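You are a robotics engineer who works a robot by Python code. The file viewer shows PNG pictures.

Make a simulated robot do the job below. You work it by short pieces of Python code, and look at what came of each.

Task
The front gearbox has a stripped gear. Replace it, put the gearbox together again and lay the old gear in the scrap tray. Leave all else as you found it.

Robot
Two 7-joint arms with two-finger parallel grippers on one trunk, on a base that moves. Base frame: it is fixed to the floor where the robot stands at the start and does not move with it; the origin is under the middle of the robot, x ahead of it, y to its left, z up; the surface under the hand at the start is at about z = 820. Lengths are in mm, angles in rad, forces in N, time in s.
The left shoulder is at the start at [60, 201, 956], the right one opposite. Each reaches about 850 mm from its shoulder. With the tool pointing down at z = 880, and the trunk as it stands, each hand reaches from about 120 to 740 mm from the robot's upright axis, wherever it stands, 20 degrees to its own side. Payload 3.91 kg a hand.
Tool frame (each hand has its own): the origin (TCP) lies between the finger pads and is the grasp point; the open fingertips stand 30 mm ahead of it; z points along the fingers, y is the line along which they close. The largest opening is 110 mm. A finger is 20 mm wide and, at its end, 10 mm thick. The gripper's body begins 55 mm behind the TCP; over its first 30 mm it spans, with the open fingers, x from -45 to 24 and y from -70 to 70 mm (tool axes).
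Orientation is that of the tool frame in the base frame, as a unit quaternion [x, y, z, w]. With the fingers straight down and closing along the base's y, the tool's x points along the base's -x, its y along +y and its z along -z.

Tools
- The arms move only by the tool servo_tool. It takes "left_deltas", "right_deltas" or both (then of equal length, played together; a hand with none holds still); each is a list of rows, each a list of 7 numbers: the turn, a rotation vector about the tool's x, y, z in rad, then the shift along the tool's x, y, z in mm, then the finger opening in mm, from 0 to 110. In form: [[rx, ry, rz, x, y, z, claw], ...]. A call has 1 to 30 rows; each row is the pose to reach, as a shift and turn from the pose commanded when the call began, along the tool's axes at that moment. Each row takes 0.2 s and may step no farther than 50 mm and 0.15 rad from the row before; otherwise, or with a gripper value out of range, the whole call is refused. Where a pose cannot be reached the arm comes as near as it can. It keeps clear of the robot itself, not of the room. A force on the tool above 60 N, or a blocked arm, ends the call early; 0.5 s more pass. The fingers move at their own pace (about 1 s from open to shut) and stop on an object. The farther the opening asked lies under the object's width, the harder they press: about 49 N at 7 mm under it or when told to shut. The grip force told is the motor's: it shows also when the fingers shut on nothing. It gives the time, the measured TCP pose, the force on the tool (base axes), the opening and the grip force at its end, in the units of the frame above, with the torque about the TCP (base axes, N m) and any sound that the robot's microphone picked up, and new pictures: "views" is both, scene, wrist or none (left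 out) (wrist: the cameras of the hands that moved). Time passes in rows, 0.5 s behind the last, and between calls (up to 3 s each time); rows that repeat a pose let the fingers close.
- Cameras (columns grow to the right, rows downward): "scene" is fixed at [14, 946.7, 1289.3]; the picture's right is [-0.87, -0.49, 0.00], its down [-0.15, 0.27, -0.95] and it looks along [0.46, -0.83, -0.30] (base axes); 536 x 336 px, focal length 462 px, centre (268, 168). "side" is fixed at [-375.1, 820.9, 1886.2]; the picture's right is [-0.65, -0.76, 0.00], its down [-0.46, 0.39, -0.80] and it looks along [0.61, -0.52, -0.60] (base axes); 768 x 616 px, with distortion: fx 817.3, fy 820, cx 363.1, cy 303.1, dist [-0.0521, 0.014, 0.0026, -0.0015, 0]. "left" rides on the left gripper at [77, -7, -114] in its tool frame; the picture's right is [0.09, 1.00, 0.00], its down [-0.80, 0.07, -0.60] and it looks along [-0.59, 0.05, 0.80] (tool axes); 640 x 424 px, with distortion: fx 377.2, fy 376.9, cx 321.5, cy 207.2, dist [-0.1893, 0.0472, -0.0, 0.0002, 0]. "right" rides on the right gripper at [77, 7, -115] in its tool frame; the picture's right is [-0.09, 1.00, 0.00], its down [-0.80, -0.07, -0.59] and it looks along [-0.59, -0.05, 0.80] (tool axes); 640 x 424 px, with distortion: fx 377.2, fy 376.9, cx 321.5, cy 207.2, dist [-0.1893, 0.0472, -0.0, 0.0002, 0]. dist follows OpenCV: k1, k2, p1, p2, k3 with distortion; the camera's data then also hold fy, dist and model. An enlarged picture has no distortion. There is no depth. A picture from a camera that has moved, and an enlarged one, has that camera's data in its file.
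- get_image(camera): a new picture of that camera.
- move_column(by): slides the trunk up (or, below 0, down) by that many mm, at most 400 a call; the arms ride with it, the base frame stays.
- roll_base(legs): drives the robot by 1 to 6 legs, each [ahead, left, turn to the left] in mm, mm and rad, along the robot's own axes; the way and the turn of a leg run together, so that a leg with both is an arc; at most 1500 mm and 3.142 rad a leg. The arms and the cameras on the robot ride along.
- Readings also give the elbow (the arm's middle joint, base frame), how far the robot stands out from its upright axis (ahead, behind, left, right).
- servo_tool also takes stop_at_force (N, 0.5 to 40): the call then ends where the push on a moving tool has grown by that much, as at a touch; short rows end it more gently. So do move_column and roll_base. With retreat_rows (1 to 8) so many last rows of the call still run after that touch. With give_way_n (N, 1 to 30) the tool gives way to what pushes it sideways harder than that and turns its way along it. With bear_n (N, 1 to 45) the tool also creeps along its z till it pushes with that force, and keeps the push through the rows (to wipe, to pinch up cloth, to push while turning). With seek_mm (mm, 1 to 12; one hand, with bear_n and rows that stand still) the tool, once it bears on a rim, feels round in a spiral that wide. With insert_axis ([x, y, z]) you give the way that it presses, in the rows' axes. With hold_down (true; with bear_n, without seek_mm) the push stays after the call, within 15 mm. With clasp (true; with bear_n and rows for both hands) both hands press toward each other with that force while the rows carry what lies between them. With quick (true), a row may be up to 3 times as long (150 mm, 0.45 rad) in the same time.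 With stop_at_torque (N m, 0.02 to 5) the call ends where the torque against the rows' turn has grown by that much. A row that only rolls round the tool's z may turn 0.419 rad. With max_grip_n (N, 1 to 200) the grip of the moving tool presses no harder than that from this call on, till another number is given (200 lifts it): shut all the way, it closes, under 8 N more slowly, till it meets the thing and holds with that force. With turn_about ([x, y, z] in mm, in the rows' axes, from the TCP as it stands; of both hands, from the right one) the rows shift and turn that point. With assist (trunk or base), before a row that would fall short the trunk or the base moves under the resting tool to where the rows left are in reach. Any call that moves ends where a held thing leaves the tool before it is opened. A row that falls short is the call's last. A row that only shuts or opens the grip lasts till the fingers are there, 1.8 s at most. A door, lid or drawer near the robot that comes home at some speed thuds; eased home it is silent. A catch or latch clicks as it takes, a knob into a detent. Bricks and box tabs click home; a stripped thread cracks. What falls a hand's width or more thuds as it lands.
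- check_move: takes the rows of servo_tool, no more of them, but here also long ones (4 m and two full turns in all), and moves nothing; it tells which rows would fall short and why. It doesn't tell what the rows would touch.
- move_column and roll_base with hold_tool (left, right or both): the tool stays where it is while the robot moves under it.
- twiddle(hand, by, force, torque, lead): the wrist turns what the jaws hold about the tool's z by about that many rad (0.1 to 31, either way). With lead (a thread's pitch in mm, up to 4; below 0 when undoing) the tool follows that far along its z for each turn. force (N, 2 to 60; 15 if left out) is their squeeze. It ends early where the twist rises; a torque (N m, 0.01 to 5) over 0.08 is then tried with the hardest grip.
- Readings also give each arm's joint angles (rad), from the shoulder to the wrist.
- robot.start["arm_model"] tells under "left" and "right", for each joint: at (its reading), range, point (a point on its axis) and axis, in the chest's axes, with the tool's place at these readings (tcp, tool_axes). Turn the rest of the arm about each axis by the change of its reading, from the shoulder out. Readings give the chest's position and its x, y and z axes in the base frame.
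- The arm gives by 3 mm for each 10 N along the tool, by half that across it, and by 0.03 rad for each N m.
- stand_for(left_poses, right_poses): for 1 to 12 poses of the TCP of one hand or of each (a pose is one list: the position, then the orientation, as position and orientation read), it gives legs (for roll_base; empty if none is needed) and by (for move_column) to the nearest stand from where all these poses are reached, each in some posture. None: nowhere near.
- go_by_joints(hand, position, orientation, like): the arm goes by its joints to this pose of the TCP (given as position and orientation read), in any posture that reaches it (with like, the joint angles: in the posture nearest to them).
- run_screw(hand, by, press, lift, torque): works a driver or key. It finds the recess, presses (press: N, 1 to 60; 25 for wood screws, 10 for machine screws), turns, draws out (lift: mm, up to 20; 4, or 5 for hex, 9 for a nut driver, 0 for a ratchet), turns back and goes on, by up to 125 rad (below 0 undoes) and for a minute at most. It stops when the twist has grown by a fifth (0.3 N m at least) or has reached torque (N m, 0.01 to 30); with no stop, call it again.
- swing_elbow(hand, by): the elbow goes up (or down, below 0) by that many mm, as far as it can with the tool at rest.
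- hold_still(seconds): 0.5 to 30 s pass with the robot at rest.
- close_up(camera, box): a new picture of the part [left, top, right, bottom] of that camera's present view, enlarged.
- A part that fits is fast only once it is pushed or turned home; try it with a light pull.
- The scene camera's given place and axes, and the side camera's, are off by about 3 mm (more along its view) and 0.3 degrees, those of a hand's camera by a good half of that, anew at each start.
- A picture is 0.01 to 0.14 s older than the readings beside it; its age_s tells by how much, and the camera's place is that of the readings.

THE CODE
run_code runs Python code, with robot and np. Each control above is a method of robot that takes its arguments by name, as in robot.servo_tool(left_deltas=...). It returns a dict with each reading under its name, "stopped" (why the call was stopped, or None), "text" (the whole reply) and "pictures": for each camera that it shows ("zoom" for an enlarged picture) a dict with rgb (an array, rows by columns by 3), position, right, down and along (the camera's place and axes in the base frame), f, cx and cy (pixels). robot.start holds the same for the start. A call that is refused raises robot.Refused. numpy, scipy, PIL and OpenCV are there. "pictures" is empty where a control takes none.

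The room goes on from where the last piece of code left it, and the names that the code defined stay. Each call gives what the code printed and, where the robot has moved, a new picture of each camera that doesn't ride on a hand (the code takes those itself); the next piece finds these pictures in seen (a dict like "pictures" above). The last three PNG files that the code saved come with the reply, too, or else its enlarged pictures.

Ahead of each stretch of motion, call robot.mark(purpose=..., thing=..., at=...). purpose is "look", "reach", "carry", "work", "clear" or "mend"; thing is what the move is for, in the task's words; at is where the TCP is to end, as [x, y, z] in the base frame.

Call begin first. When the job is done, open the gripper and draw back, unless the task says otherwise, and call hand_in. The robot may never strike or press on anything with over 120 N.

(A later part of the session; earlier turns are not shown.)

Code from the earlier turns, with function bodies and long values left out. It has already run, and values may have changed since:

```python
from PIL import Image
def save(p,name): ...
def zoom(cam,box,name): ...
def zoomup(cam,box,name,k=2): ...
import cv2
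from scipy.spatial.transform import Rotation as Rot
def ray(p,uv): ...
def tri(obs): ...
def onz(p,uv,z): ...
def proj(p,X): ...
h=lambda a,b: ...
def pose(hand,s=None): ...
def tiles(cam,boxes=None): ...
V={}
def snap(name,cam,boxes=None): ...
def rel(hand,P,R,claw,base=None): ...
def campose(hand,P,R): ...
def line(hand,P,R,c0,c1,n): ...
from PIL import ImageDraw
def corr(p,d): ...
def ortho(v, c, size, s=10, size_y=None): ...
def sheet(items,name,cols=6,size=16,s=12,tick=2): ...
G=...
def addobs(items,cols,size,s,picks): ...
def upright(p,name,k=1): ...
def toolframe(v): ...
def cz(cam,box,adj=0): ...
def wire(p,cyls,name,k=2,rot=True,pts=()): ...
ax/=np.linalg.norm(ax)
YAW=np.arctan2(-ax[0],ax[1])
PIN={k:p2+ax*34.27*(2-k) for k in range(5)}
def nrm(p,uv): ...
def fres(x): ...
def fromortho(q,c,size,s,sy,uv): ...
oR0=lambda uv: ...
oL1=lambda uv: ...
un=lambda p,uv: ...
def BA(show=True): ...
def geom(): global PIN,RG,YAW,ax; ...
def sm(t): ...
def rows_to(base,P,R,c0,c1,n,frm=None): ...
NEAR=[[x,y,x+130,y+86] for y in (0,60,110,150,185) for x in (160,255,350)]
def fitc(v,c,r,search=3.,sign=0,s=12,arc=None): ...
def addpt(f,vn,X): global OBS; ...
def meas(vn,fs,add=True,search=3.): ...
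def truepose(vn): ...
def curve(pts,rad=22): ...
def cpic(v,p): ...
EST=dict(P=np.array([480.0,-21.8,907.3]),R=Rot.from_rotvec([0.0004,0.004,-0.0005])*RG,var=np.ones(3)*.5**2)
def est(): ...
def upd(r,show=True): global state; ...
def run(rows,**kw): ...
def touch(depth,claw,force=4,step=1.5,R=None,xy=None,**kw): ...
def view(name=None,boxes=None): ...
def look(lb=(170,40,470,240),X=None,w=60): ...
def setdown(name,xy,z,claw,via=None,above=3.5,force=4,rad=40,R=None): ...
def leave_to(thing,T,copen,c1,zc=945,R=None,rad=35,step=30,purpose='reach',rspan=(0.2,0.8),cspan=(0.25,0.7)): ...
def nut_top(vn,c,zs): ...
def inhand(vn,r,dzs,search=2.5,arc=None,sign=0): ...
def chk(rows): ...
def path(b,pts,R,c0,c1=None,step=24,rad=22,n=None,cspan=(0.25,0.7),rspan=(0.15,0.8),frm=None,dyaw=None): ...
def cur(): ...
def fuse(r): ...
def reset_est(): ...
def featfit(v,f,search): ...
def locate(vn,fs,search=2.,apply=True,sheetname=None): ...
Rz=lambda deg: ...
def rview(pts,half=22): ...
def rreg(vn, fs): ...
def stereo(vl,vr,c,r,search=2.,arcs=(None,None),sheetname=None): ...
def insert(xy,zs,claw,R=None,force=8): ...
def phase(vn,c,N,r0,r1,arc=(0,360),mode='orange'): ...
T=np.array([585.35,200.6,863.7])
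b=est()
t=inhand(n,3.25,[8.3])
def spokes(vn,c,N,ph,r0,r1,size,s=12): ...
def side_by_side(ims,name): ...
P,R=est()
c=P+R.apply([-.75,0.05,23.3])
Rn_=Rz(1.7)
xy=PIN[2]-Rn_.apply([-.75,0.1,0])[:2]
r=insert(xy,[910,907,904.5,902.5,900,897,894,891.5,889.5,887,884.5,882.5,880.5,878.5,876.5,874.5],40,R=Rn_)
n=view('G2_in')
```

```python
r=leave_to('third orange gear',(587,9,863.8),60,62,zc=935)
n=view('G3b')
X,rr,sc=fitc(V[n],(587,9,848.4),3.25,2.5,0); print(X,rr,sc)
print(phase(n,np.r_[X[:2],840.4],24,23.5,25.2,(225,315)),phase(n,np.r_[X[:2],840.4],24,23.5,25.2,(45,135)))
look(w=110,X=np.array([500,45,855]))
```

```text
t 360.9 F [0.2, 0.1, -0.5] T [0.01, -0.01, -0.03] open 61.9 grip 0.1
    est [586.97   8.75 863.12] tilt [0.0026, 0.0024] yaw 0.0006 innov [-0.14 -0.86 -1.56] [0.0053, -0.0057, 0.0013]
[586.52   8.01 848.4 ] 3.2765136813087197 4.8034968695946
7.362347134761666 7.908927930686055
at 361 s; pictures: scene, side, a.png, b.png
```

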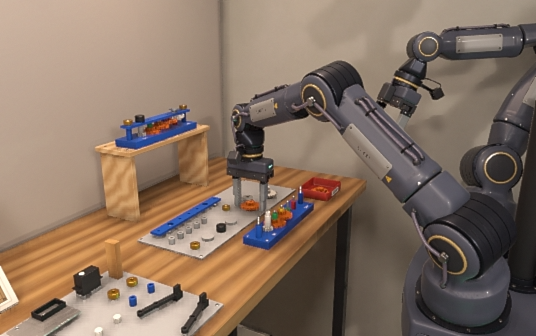

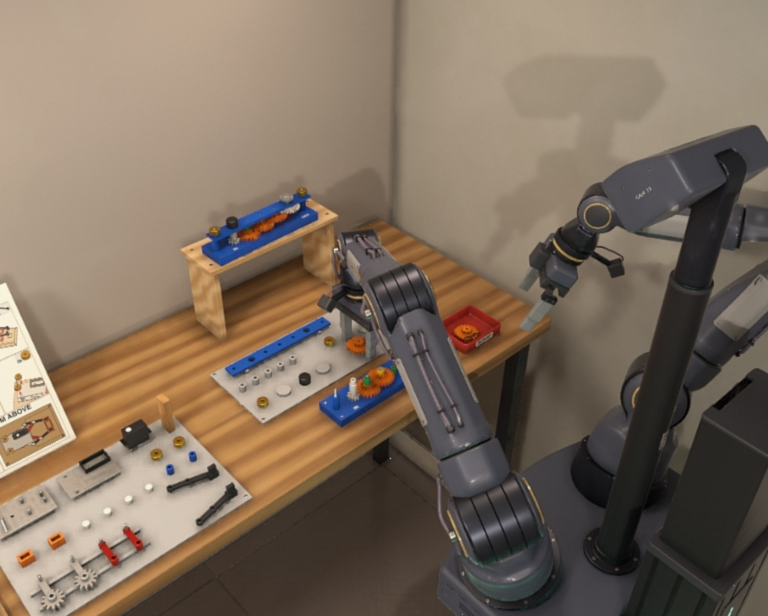

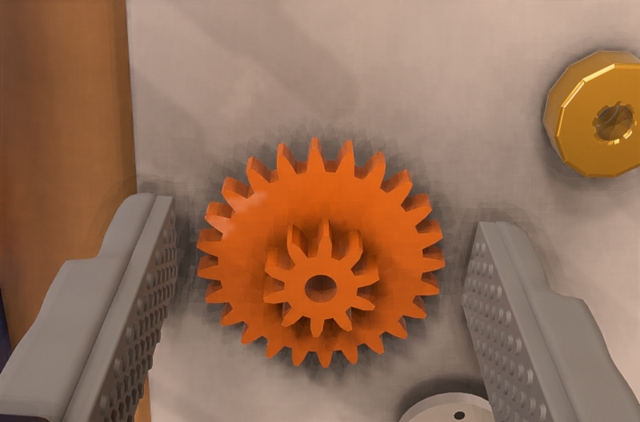

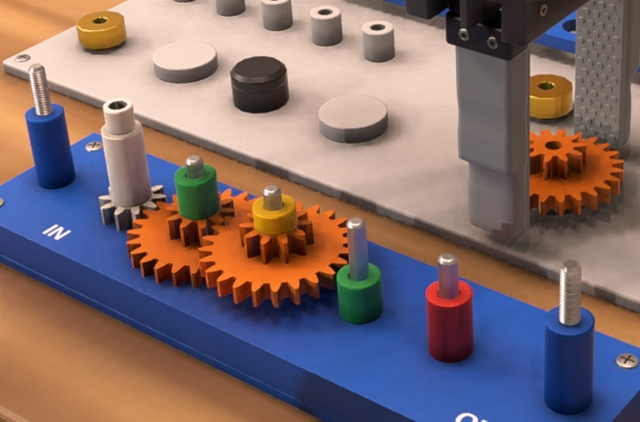

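```python
b=est(); T=np.array([586.5,8.0,863.6])
robot.mark(purpose='carry',thing='third orange gear (onto its pin)',at=np.r_[PIN[3],883].tolist())
r=run([rel('left',T,RG,57,b),rel('left',T,RG,40,b)]+[rel('left',T+[0,0,z],RG,40,b) for z in (2,6)])
assert 48<r['left_opening']<53
b=est()
run(path(b,[b[0]+[0,0,52],np.r_[PIN[3],922],np.r_[PIN[3],911]],Rz(-0.7),40,rad=[32,10],step=26))
n=view('G3_hover')
locate(n,['p2','scrOUT','scrOUT2'],search=2.5,sheetname='c.png'); t=inhand(n,3.25,[15.3])
P,R=est(); c=P+R.apply(t[0])
side_by_side([spokes(n,np.r_[PIN[2],860.3],10,19.7,8,12,32,16),spokes(n,c-[0,0,8],24,6.8,22,25.8,56,10)],'a.png')
upright(V[rview([np.r_[PIN[3],875]])]['tiles'][0],'b.png')
```

```text
t 362.7 F [-0.1, 0.0, -0.2] T [-0.03, 0.01, 0.01] open 50.2 grip 28.8
    est [586.52   8.13 869.67] tilt [-0.0004, -0.0004] yaw 0.0006 innov [0.11 0.54 0.22] [-0.0009, 0.0008, 0.0013]
t 365.1 F [-0.3, -0.2, -0.1] T [0.03, 0.03, 0.0] open 50.2 grip 28.8
    est [479.28  11.82 910.85] tilt [0.0009, 0.0003] yaw -0.0106 innov [-0.14 -1.15 -0.39] [0.0008, -0.002, 0.0035]
    p2 off [ 0.38 -0.23] r 3.01 score 4.1 
    scrOUT off [-0.11 -0.56] r 3.20 score 3.7 
    scrOUT2 off [ 0.22 -0.44] r 3.18 score 3.9 
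    located [479.02  11.93 910.46] shift [-0.26  0.11 -0.4 ] [0.0002, -0.0005, 0.0014] res [-0.49 -0.06  0.88 -0.27 -0.19  0.21]
   dz 15.3 tool xy [0.19 0.15] r 3.25 sc 5.6
at 365 s; pictures: scene, side, c.png, a.png, b.png
```

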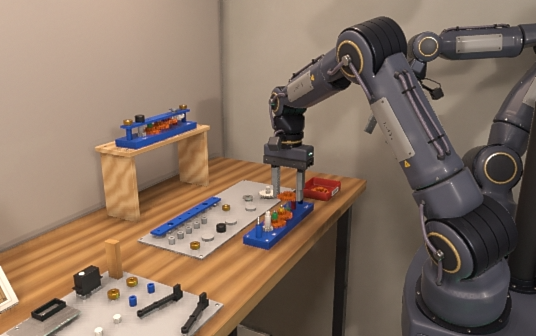

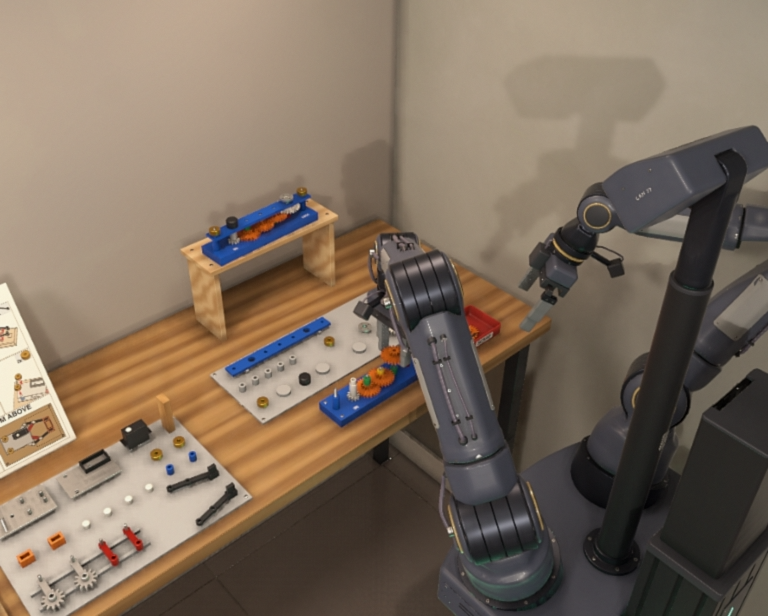

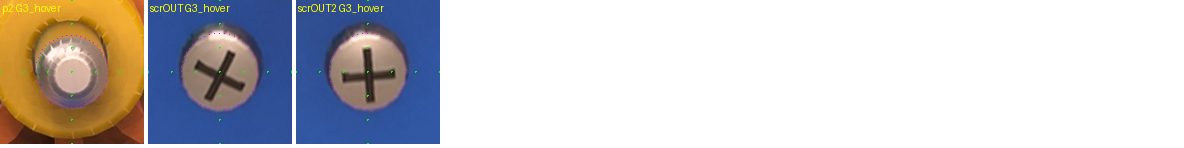

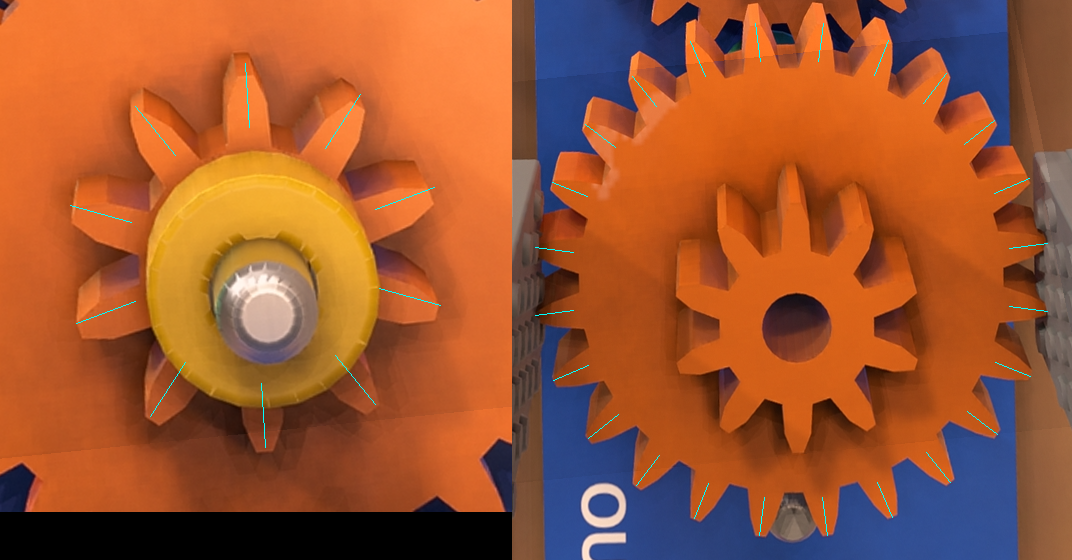

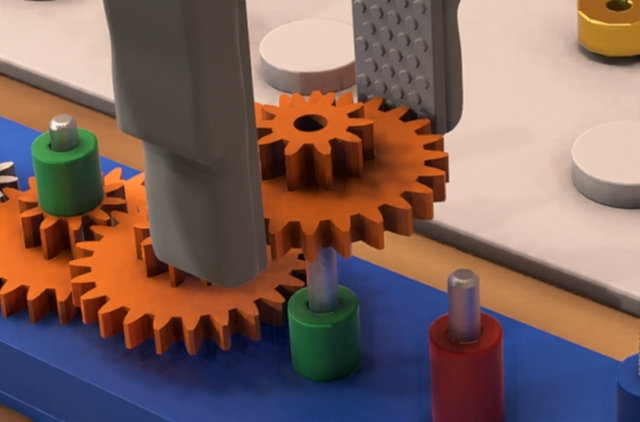

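```python
Rn_=Rz(-0.5); xy=PIN[3]-Rn_.apply([.2,0.15,0])[:2]
robot.mark(purpose='carry',thing='third orange gear (down its pin, into mesh)',at=np.r_[xy,883].tolist())
r=insert(xy,[908,905.5,903,900.5,897,893,890,887.5,885,883,881.5],40,R=Rn_)
n=view('G3_in'); locate(n,['p2','p3','p4'],search=2)
look(lb=(200,40,440,240),w=70,X=np.r_[PIN[3],862])
```

```text
t 367.6 F [0.0, 0.3, 1.5] T [0.01, -0.04, -0.01] open 50.2 grip 28.8
    est [479.21  11.93 881.77] tilt [0.0008, 0.0002] yaw -0.0087 innov [ 0.27 -0.67  0.83] [0.0005, -0.0017, 0.0]
    p2 off [-0.25  0.21] r 2.97 score 3.9 
    p3 off [-0.22  0.65] r 2.95 score 4.4 
    p4 off [-0.28  1.06] r 2.96 score 5.2 
    located [479.39  12.04 882.9 ] shift [0.18 0.11 1.13] [-0.0006, -0.0, -0.0001] res [ 0.2  -0.6  -0.26  0.29  0.09  0.65]
at 368 s; pictures: scene, side, a.png, b.png
```

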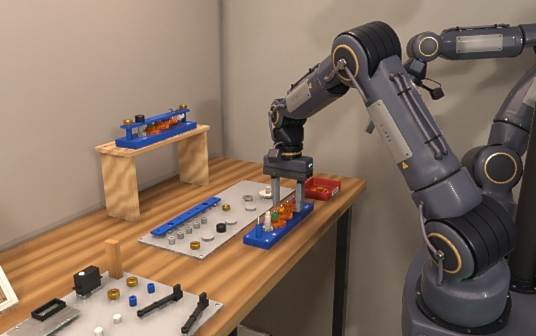

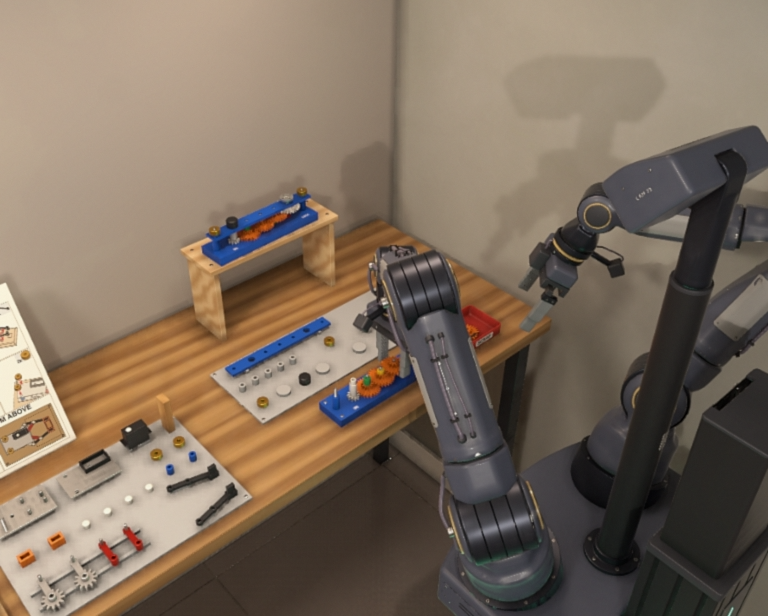

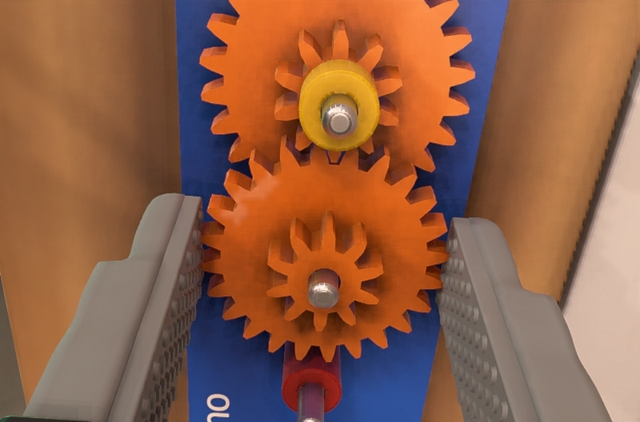

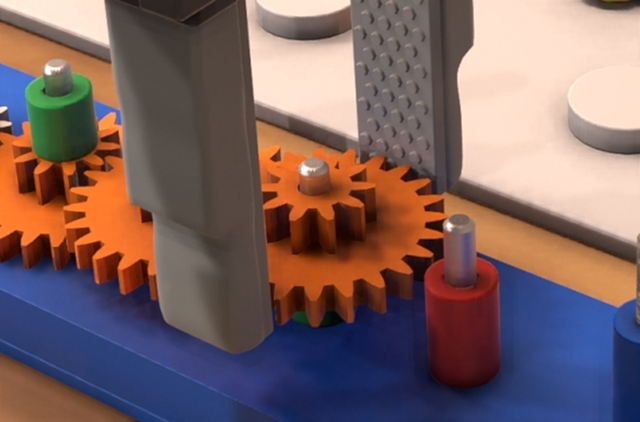

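```python
EST['P'][2]-=0.4
r=leave_to('output gear',(589.4,-85.8,863.6),60,62,zc=938)
n=view('G4b')
X,rr,sc=fitc(V[n],(589.4,-85.8,857.4),3.25,2.5,0); print(X,rr,sc)
side_by_side([spokes(n,np.r_[X[:2],840.4],24,7.5,22,25.8,56,10)],'c.png')
look(w=110,X=np.array([490,20,855]))
```

```text
t 371.3 F [0.2, 0.0, 0.1] T [0.01, 0.0, -0.01] open 62.3 grip 0.0
    est [589.68 -86.05 862.53] tilt [-0.0014, -0.0009] yaw 0.0003 innov [ 0.93 -0.75 -2.62] [-0.0019, 0.0032, 0.0007]
[589.76 -86.91 857.4 ] 3.2766460452804544 3.9410921889513473
at 371 s; pictures: scene, side, c.png, a.png, b.png
```

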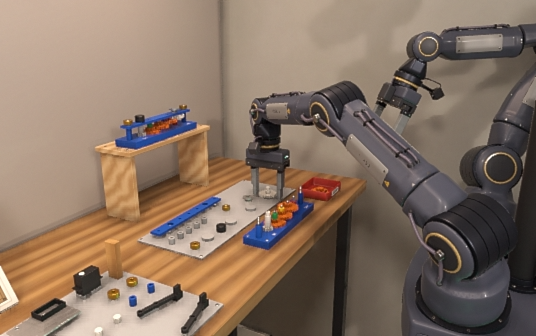

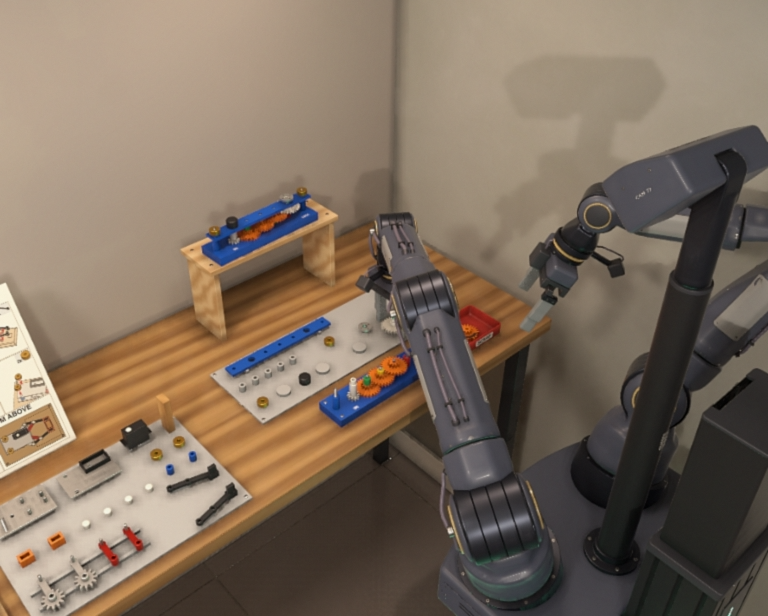

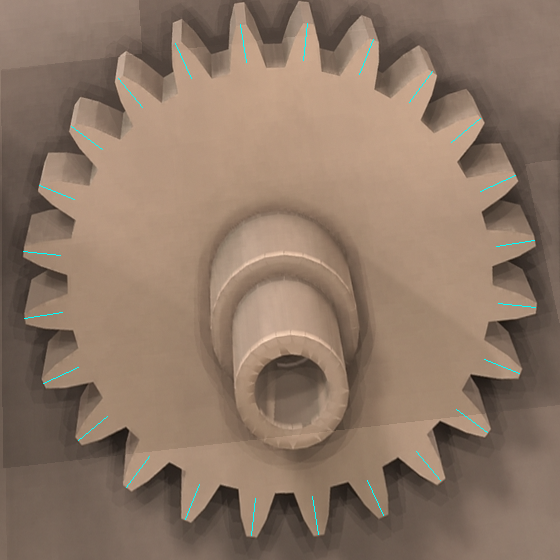

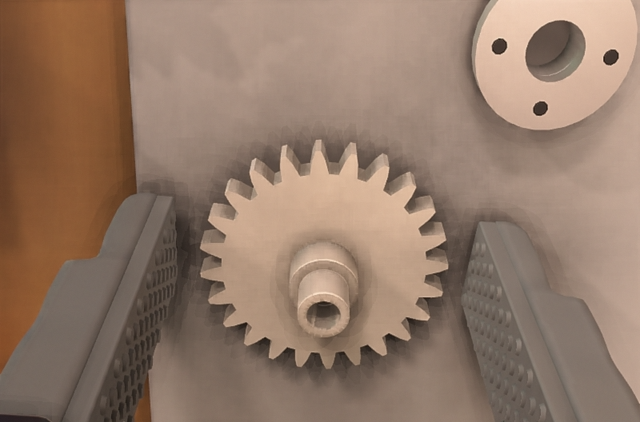

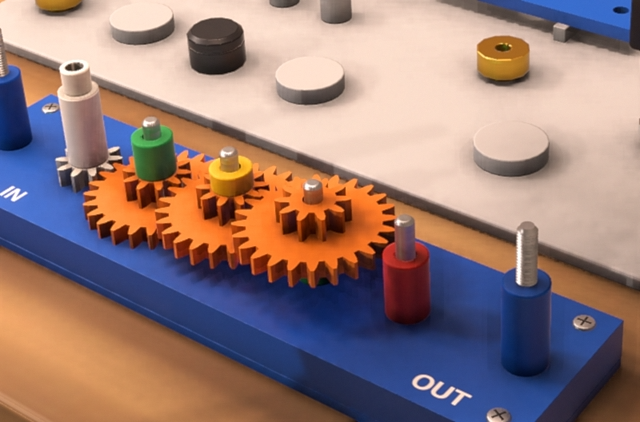

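```python
b=est(); T=np.array([589.75,-86.8,863.4])
robot.mark(purpose='carry',thing='output gear (onto its pin)',at=np.r_[PIN[4],890].tolist())
r=run([rel('left',T,RG,57,b),rel('left',T,RG,40,b)]+[rel('left',T+[0,0,z],RG,40,b) for z in (2,6)])
assert 48<r['left_opening']<53
b=est()
run(path(b,[b[0]+[0,0,58],np.r_[PIN[4],927],np.r_[PIN[4],911]],Rz(0.2),40,rad=[32,14],step=26))
n=view('G4_hover')
locate(n,['p3','nutOUT'],search=2.5,sheetname='c.png'); t=inhand(n,3.25,[6.0])
P,R=est(); c=P+R.apply(t[0])
side_by_side([spokes(n,np.r_[PIN[3],867.3],10,17.5,8,12,32,16),spokes(n,c-[0,0,17],24,7.7,22,25.8,56,10)],'a.png')
upright(V[rview([np.r_[PIN[4],878]])]['tiles'][0],'b.png')
```

```text
t 373.1 F [0.1, 0.0, -0.2] T [0.01, -0.01, 0.0] open 50.2 grip 28.1
    est [589.75 -86.99 869.2 ] tilt [-0.0014, 0.0014] yaw -0.0002 innov [ 0.   -0.71 -0.63] [0.0031, 0.0032, -0.0004]
t 376.0 F [0.1, 0.6, 0.3] T [-0.01, 0.01, 0.01] open 50.2 grip 28.7
    est [479.81 -21.65 911.  ] tilt [0.0004, -0.0013] yaw 0.0021 innov [-0.59  0.86  0.01] [-0.0028, -0.001, -0.0032]
    p3 off [ 0.32 -0.54] r 2.98 score 4.2 
    nutOUT off [0.44 0.15] r 1.95 score 3.3 
    located [479.4  -20.96 911.76] shift [-0.41  0.68  0.76] [-0.0002, -0.0, -0.0006] res [ 0.28 -0.61 -0.46  0.7 ]
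   dz 6.0 tool xy [0.31 0.17] r 3.30 sc 3.6
at 376 s; pictures: scene, side, c.png, a.png, b.png
```

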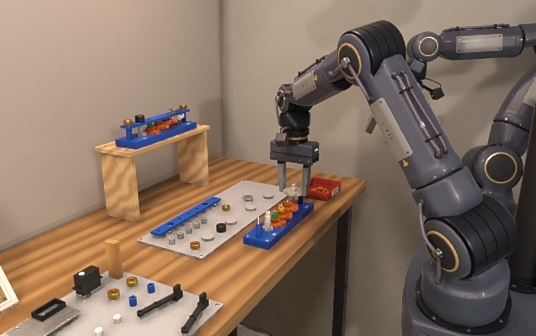

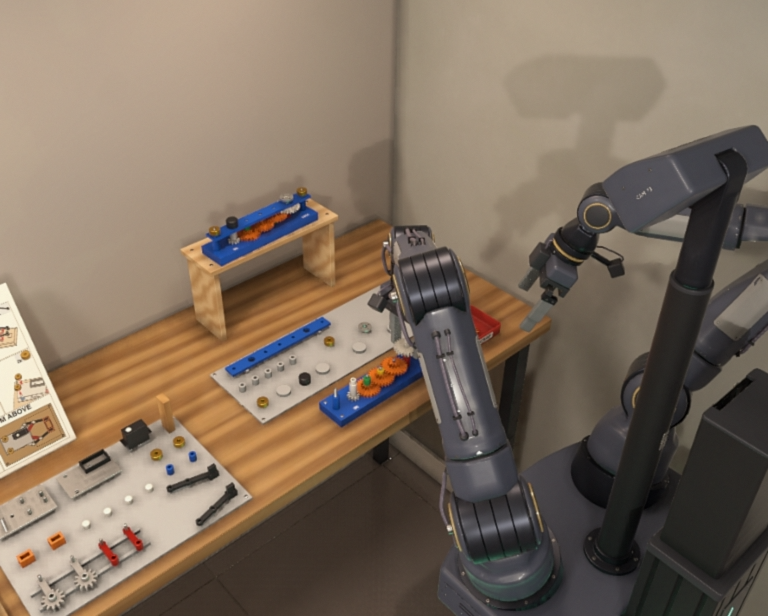

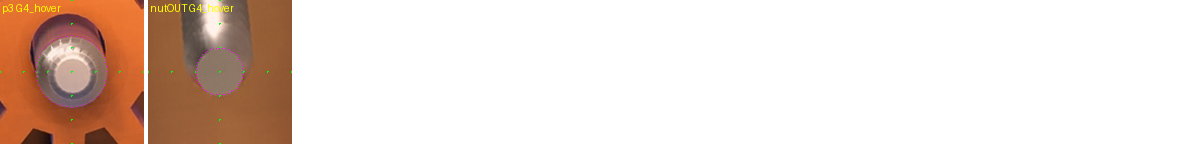

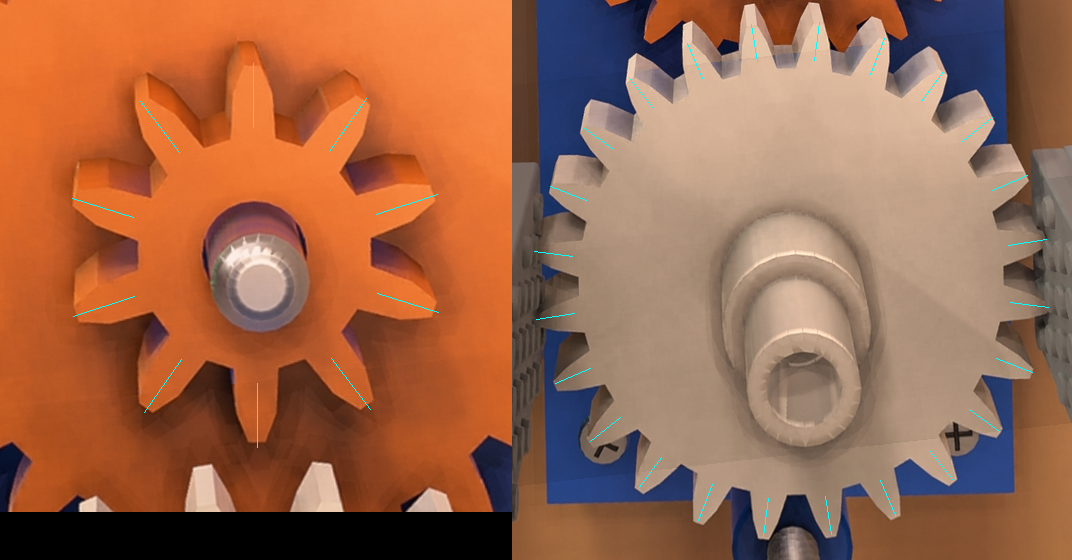

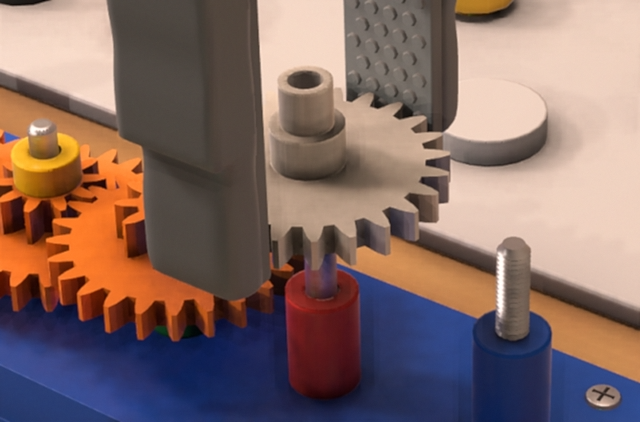

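```python
Rn_=Rz(0.2); xy=PIN[4]-Rn_.apply([.1,0.15,0])[:2]
robot.mark(purpose='carry',thing='output gear (down its pin, into mesh)',at=np.r_[xy,890].tolist())
r=insert(xy,[909,906,903.5,901,898.5,896,894,892,890,888.3],40,R=Rn_)
n=view('G4_in'); locate(n,['p3','S4','scrOUT','scrOUT2'],search=2)
look(lb=(200,40,440,240),w=70,X=np.r_[PIN[4],866])
```

```text
t 378.3 F [-1.3, 0.1, 1.4] T [-0.03, 0.09, 0.0] open 50.2 grip 28.3
    est [479.95 -22.21 888.59] tilt [0.0001, -0.0017] yaw 0.0017 innov [ 0.71 -0.9   1.02] [-0.0037, -0.0002, -0.0039]
    p3 off [-0.57  0.53] r 2.95 score 4.9 
    S4 off [0.01 0.92] r 3.26 score 3.6 
    scrOUT off [-0.44  0.96] r 3.15 score 4.1 
    scrOUT2 off [-0.53  1.2 ] r 3.14 score 3.9 
    located [480.21 -22.55 889.37] shift [ 0.26 -0.34  0.78] [-0.0007, -0.002, -0.001] res [ 1.79 -0.44 -2.69  0.17  1.07  0.13  0.08  0.59]
at 378 s; pictures: scene, side, a.png, b.png
```

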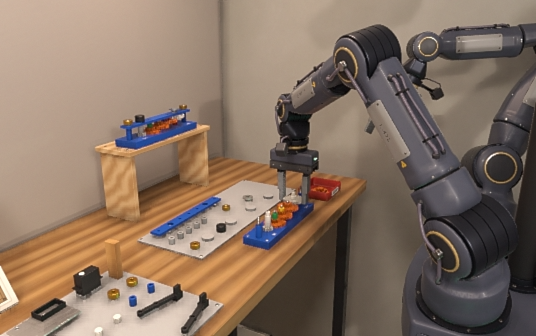

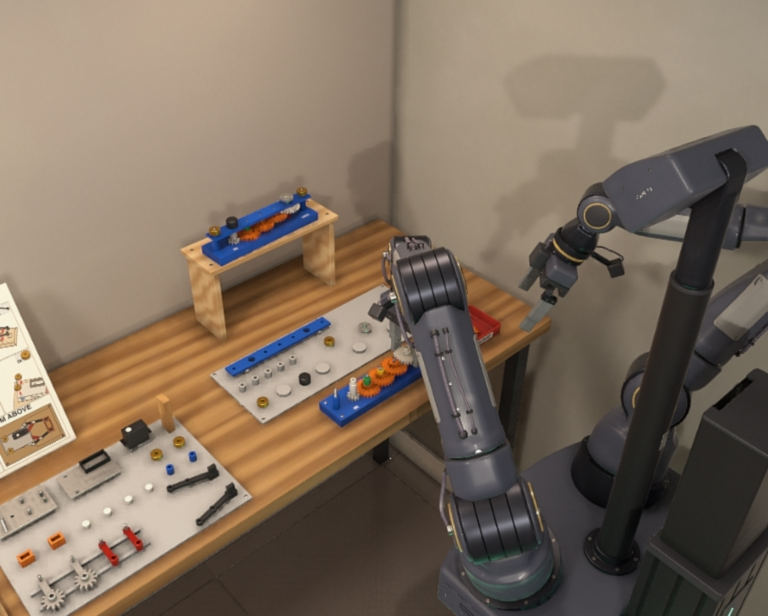

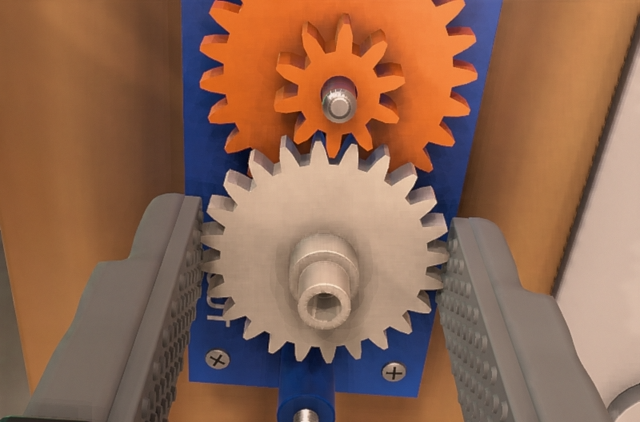

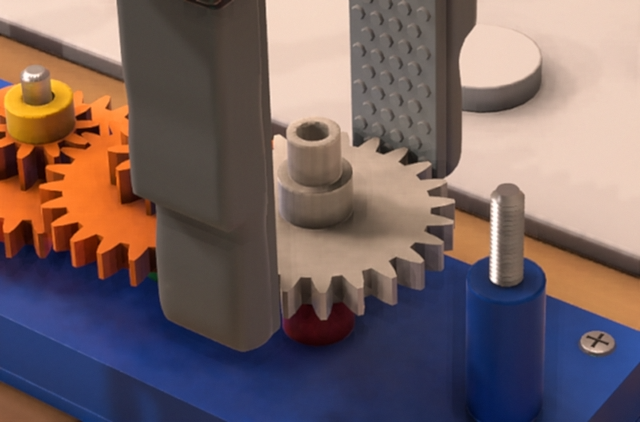

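```python
EST['P'][2]-=0.4; EST['P'][0]+=0.2; EST['R']=Rot.from_rotvec([0,0.0015,0])*EST['R']
r=leave_to('top bar',(689.6,130.3,861.5),60,40,zc=940,step=34)
n=view('Bb')
hs=[]
for k in (1,0,-1):
    X,rr,sc=fitc(V[n],np.r_[np.array([689.6,130.3])+ax*34.25*k,839.8],3.53,3,0); print(X,rr,sc); hs.append(X)
d=hs[0]-hs[2]; print('length',np.linalg.norm(d),'yaw',np.arctan2(-d[0],d[1])-YAW)
look(w=110,X=np.array([480,20,860]))
```

```text
t 382.9 F [0.2, -1.2, -1.0] T [0.02, -0.01, -0.02] open 40.4 grip 0.1
    est [689.04 130.69 861.15] tilt [-0.0019, 0.0007] yaw -0.0001 innov [-1.13  0.75 -0.63] [0.0016, 0.0043, -0.0003]
[689.65 163.29 839.8 ] 3.5821641236379875 3.9520704353410148
[690.36 128.89 839.8 ] 3.6043281824340845 3.4221668730793553
[691.02  94.5  839.8 ] 3.5647689015624806 3.9717331976684433
length 68.81064153021765 yaw -0.0005274957929970008
at 383 s; pictures: scene, side, a.png, b.png
```

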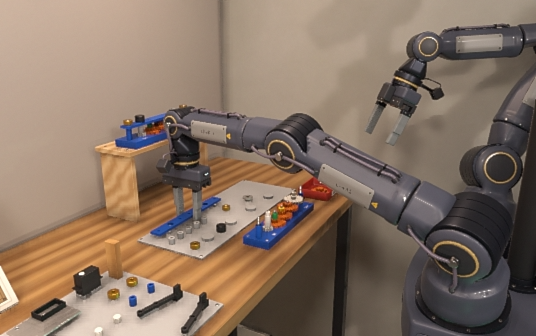

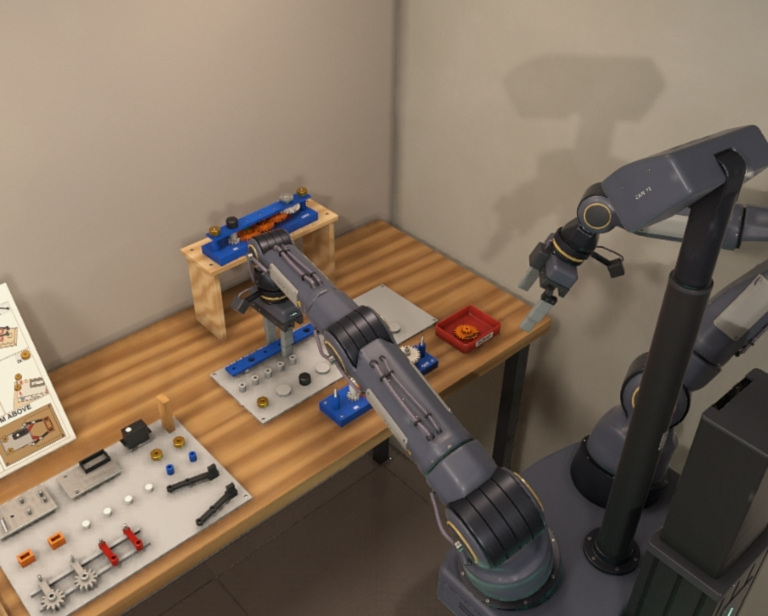

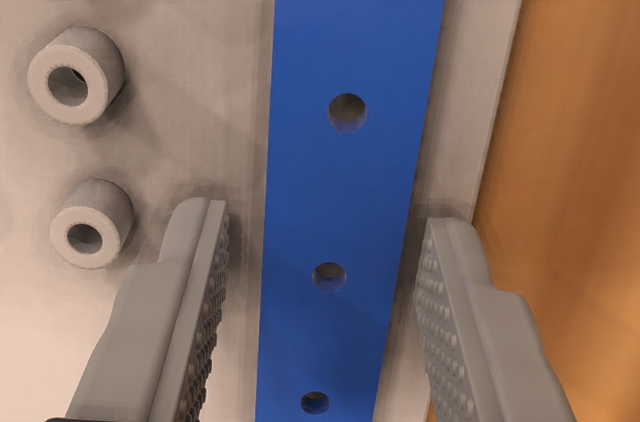

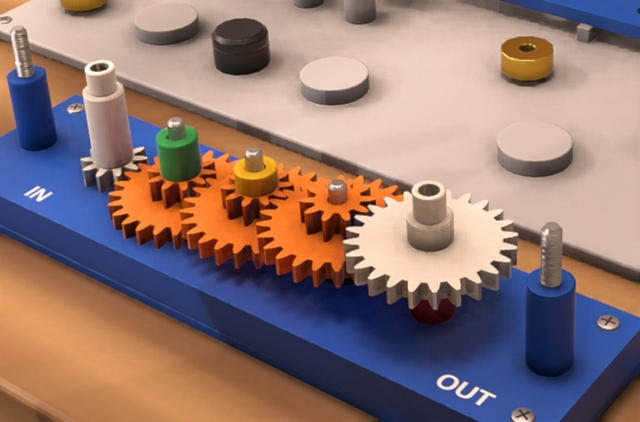

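```python
b=est(); T=np.array([690.3,129.3,861.8])
robot.mark(purpose='carry',thing='top bar (back onto the studs)',at=np.r_[PIN[2],895.5].tolist())
r=run([rel('left',T,RG,34,b),rel('left',T,RG,14,b)]+[rel('left',T+[0,0,z],RG,14,b) for z in (2,6)],max_grip_n=200)
assert 25<r['left_opening']<29
b=est()
run(path(b,[b[0]+[0,0,62],(560,52,930),np.r_[PIN[2]+[30,0],926]],RG,14,rad=[38,25],step=28))
n=view('B_side',NEAR+[[x,y,x+130,y+86] for y in (0,60,110,170) for x in (100,200)])
locate(n,['S0','p1','p2','p3'],search=2.5,sheetname='c.png')
def barpose(n):
    P,R=V[n]['tp']; out=[]
    for k in (1,0,-1):
        X,rr,sc=fitc(V[n],P+R.apply([34.22*k,0,21.3]),3.53,2,0); out.append(R.inv().apply(X-P)); print('   hole',out[-1],'r %.2f sc %.1f'%(rr,sc))
    d=out[0]-out[2]; print('   length',np.linalg.norm(d),'skew',d[1]/d[0],'mid off',out[1]-(out[0]+out[2])/2); return out
barpose(n); barpose('B_held')
look(lb=(120,0,480,240),w=140,X=np.r_[PIN[2],880])
```

```text
t 384.4 F [-0.2, -0.5, 0.0] T [-0.03, 0.0, -0.04] open 27.4 grip 48.7
    est [690.3  129.34 867.81] tilt [0.0005, 0.0037] yaw 0.0007 innov [0.   0.11 0.02] [0.0082, -0.0012, 0.0016]
t 387.7 F [0.3, 0.0, -0.6] T [0.03, -0.02, 0.01] open 27.4 grip 49.1
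    est [508.51  46.62 926.08] tilt [0.0004, -0.0014] yaw 0.0001 innov [-0.24  0.38  0.15] [-0.0032, -0.0008, 0.0002]
    S0 off [-2.5  2.5] r 3.25 score -0.0 REJECTED
    p1 off [-0.38 -0.56] r 3.00 score 5.8 
    p2 off [-0.38 -0.51] r 2.99 score 4.6 
    p3 off [ 2.69 -2.37] r 2.84 score 1.1 REJECTED
    located [508.86  47.11 926.  ] shift [ 0.35  0.49 -0.07] [0.0001, -0.0002, -0.0001] res [ 0.06 -0.27  0.07  0.18]
   hole [34.33  0.06 21.3 ] r 3.53 sc 3.8
   hole [ 0.12  0.05 21.3 ] r 3.55 sc 3.2
   hole [-34.27   0.06  21.3 ] r 3.56 sc 3.5
   length 68.59838777267053 skew -6.563653624302526e-05 mid off [ 0.09 -0.01 -0.  ]
   hole [33.48 -0.03 21.3 ] r 3.53 sc 4.2
   hole [-0.74  0.06 21.3 ] r 3.55 sc 3.3
   hole [-34.99   0.14  21.3 ] r 3.56 sc 3.6
   length 68.47419985970255 skew -0.0024710830443643093 mid off [0.02 0.01 0.  ]
at 388 s; pictures: scene, side, c.png, a.png, b.png
```

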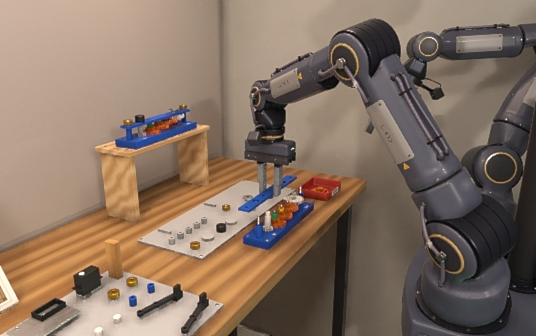

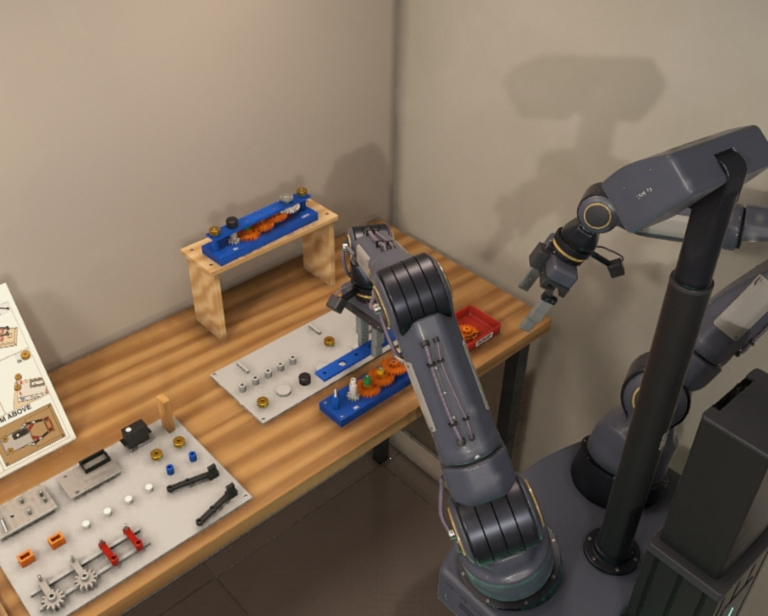

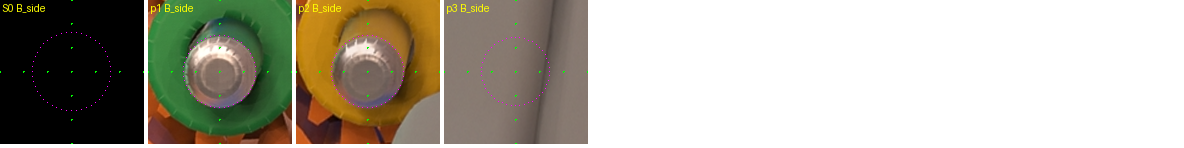

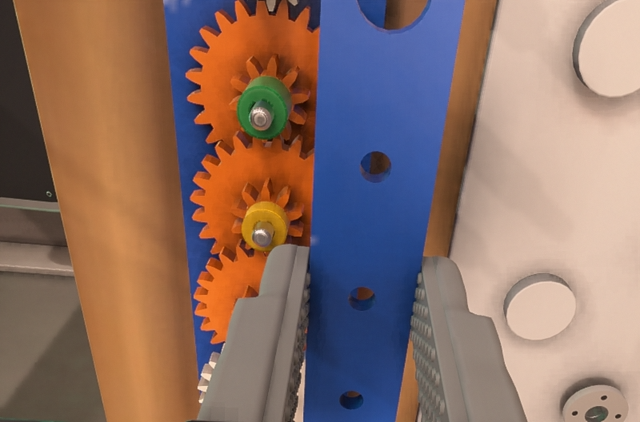

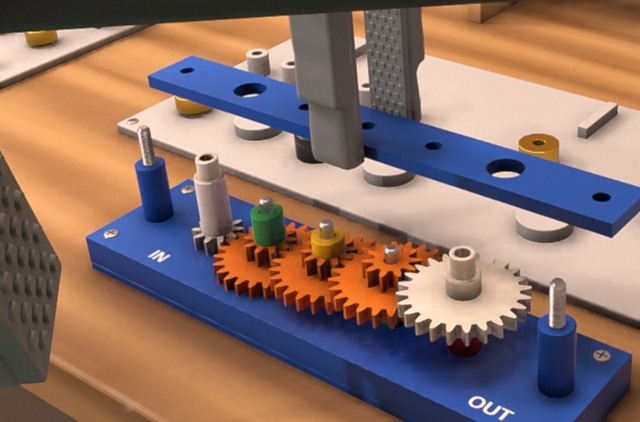

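```python
b=est(); xy=PIN[2]-RG.apply([0.15,0.05,0])[:2]
run(path(b,[np.r_[xy,925],np.r_[xy,918]],RG,14,rad=6,n=6))
r=insert(xy,[916,914,912,909.5,907,904.5,902.5,900.5,898.5,896.5,895,893.5],14,R=RG,force=9)
n=view('B_in'); locate(n,['p1','p2','p3'],search=2,apply=False); barpose(n)
look(w=140,X=np.r_[PIN[2],872])
```

```text
t 389.1 F [-0.3, 0.5, -0.3] T [-0.03, 0.02, -0.02] open 27.4 grip 49.5
    est [478.53  46.19 918.32] tilt [0.0004, -0.0012] yaw -0.0002 innov [-0.41 -0.48  0.71] [-0.0026, -0.0008, -0.0004]
t 391.8 F [0.6, 0.2, 6.0] T [0.23, -0.01, -0.07] open 27.4 grip 49.2
    est [478.59  46.27 894.32] tilt [0.0015, 0.0024] yaw -0.0000 innov [ 0.01 -0.04  2.39] [0.0053, -0.0033, -0.0001]
    p1 off [-0.49  0.95] r 2.89 score 4.0 
    p2 off [0.49 0.61] r 2.92 score 3.4 
    p3 off [-0.01  0.48] r 2.43 score 4.6 REJECTED
    NOT APPLIED [478.61  45.29 893.92] shift [ 0.02 -0.97 -0.39] [0.0003, 0.0, -0.0035] res [ 2.94  1.19 -3.41 -1.22]
   hole [34.3   0.06 21.3 ] r 3.54 sc 4.7
   hole [ 0.11  0.06 21.3 ] r 3.55 sc 3.7
   hole [-34.26   0.07  21.3 ] r 3.55 sc 4.3
   length 68.56208551412335 skew -0.0001739279022291077 mid off [ 0.09 -0.01  0.  ]
at 392 s; pictures: scene, side, a.png, b.png
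```

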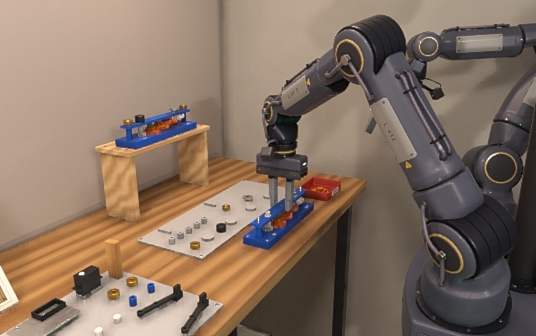

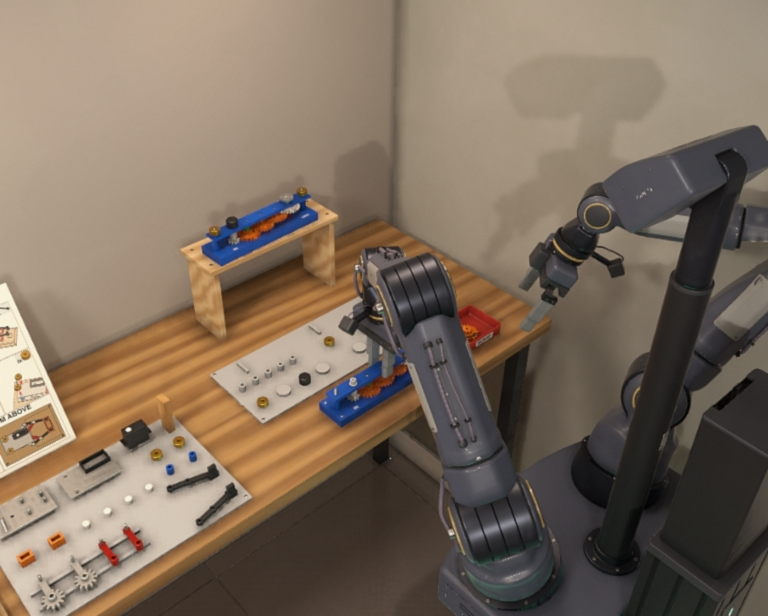

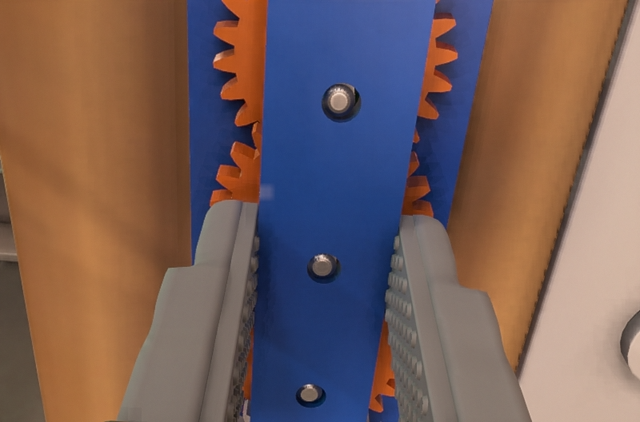

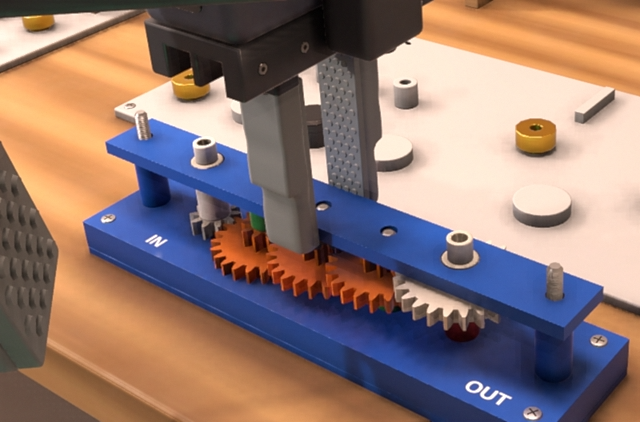

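```python
EST['P'][2]=893.7; EST['R']=Rot.from_rotvec([-.002,0.001,0])*EST['R']
r=leave_to('brass nut of the output end',(638,44.8,860.8),38,34,zc=945,step=32)
n=view('NOb')
for z in (839.5,): X,rr,sc=fitc(V[n],(638,44.8,z),3.3,3,0); print(X,rr,sc)
Image.fromarray(ortho(V[n],X,36,14)).save('c.png')
look(w=140,X=np.r_[PIN[2],872])
```

```text
t 396.1 F [0.3, 0.8, 0.3] T [-0.04, 0.0, 0.03] open 34.6 grip 0.1
    est [638.08  44.53 860.36] tilt [0.0009, 0.0024] yaw 0.0001 innov [ 0.2  -0.68 -0.98] [0.0053, -0.0019, 0.0003]
[638.5   43.95 839.5 ] 3.3631758524311284 2.6180330531801586
at 396 s; pictures: scene, side, c.png, a.png, b.png
```

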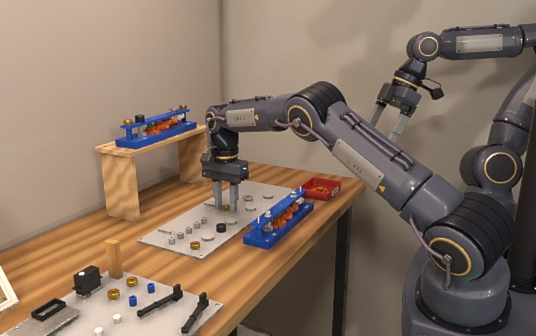

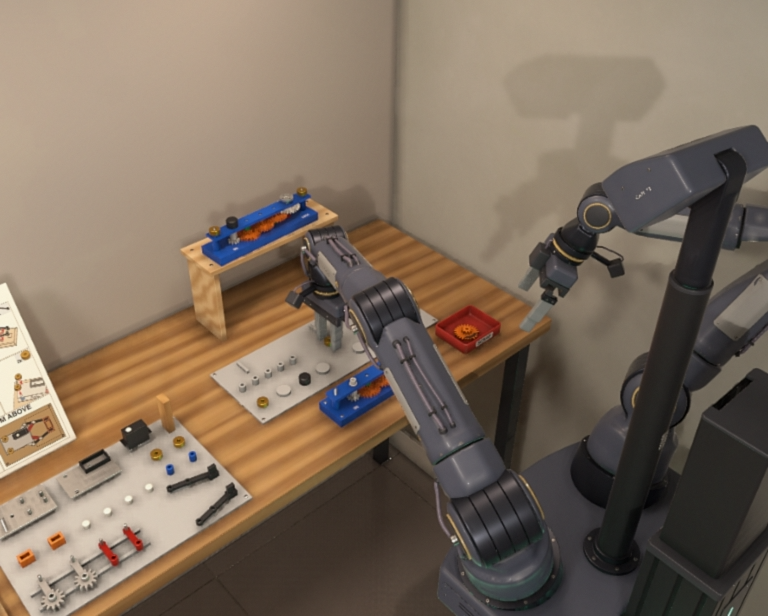

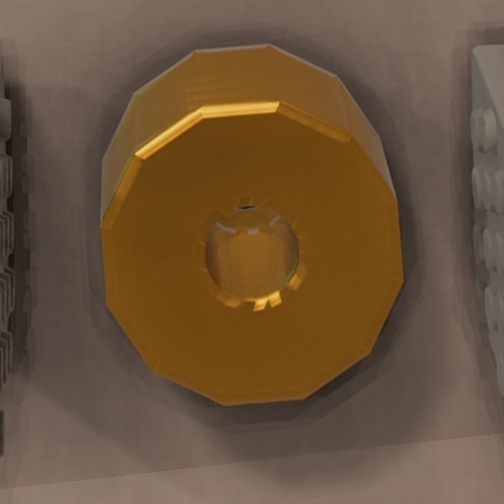

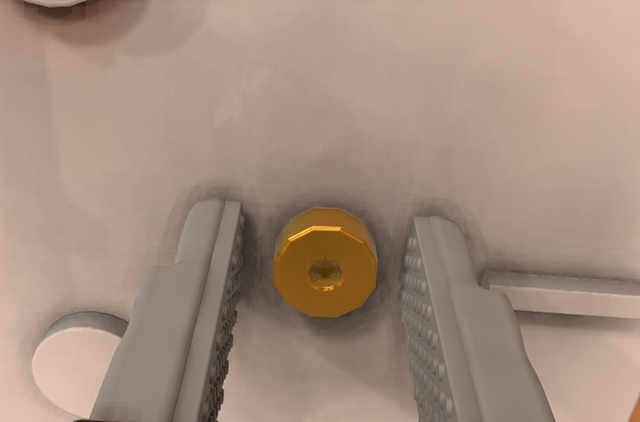

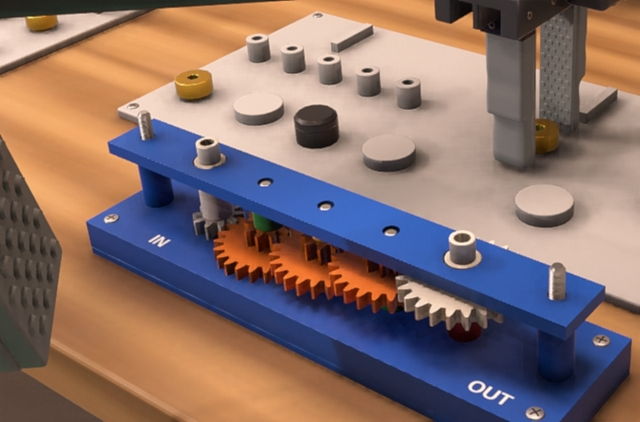

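```python
b=est(); T=np.array([638.5,44.0,860.8]); Rn_=Rz(3)
robot.mark(purpose='carry',thing='brass nut (onto the output end stud)',at=np.r_[G['nutOUT'][:2],911].tolist())
r=run([rel('left',T,Rn_,28,b),rel('left',T,Rn_,10,b)]+[rel('left',T+[0,0,z],Rn_,10,b) for z in (2,6)],max_grip_n=25)
assert 19<r['left_opening']<23
b=est()
run(path(b,[b[0]+[0,0,68],np.r_[G['nutOUT'][:2],936],np.r_[G['nutOUT'][:2],925]],RG,10,rad=[38,10],step=30))
n=view('NO_hover')
locate(n,['S4','scrOUT','scrOUT2'],search=2.5,sheetname='c.png'); t=inhand(n,3.3,[21.3])
look(w=70,X=np.r_[G['nutOUT'][:2],885])
```

```text
t 398.1 F [0.0, 0.0, -0.4] T [0.0, 0.02, -0.05] open 20.6 grip 21.4
    est [638.1  44.1 866.5] tilt [0.0002, -0.002] yaw 0.0528 innov [-1.34  0.33 -0.91] [-0.0045, -0.0004, 0.0011]
t 401.1 F [0.5, -1.3, -0.2] T [-0.02, 0.03, 0.0] open 20.6 grip 21.6
    est [481.   -63.31 924.8 ] tilt [-0.001, -0.0009] yaw -0.0003 innov [ 0.17 -0.04 -0.4 ] [-0.0021, 0.0023, -0.0006]
    S4 off [0.17 0.52] r 3.22 score 5.3 
    scrOUT off [0.01 0.79] r 3.17 score 4.1 
    scrOUT2 off [-0.24  1.  ] r 3.14 score 4.2 
    located [480.87 -63.7  925.47] shift [-0.12 -0.39  0.66] [-0.0013, -0.0012, 0.0006] res [-0.7  -0.65  0.35  0.03  0.58  1.17]
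   dz 21.3 tool xy [-0.46  0.1 ] r 3.34 sc 3.6
at 401 s; pictures: scene, side, c.png, a.png, b.png
```

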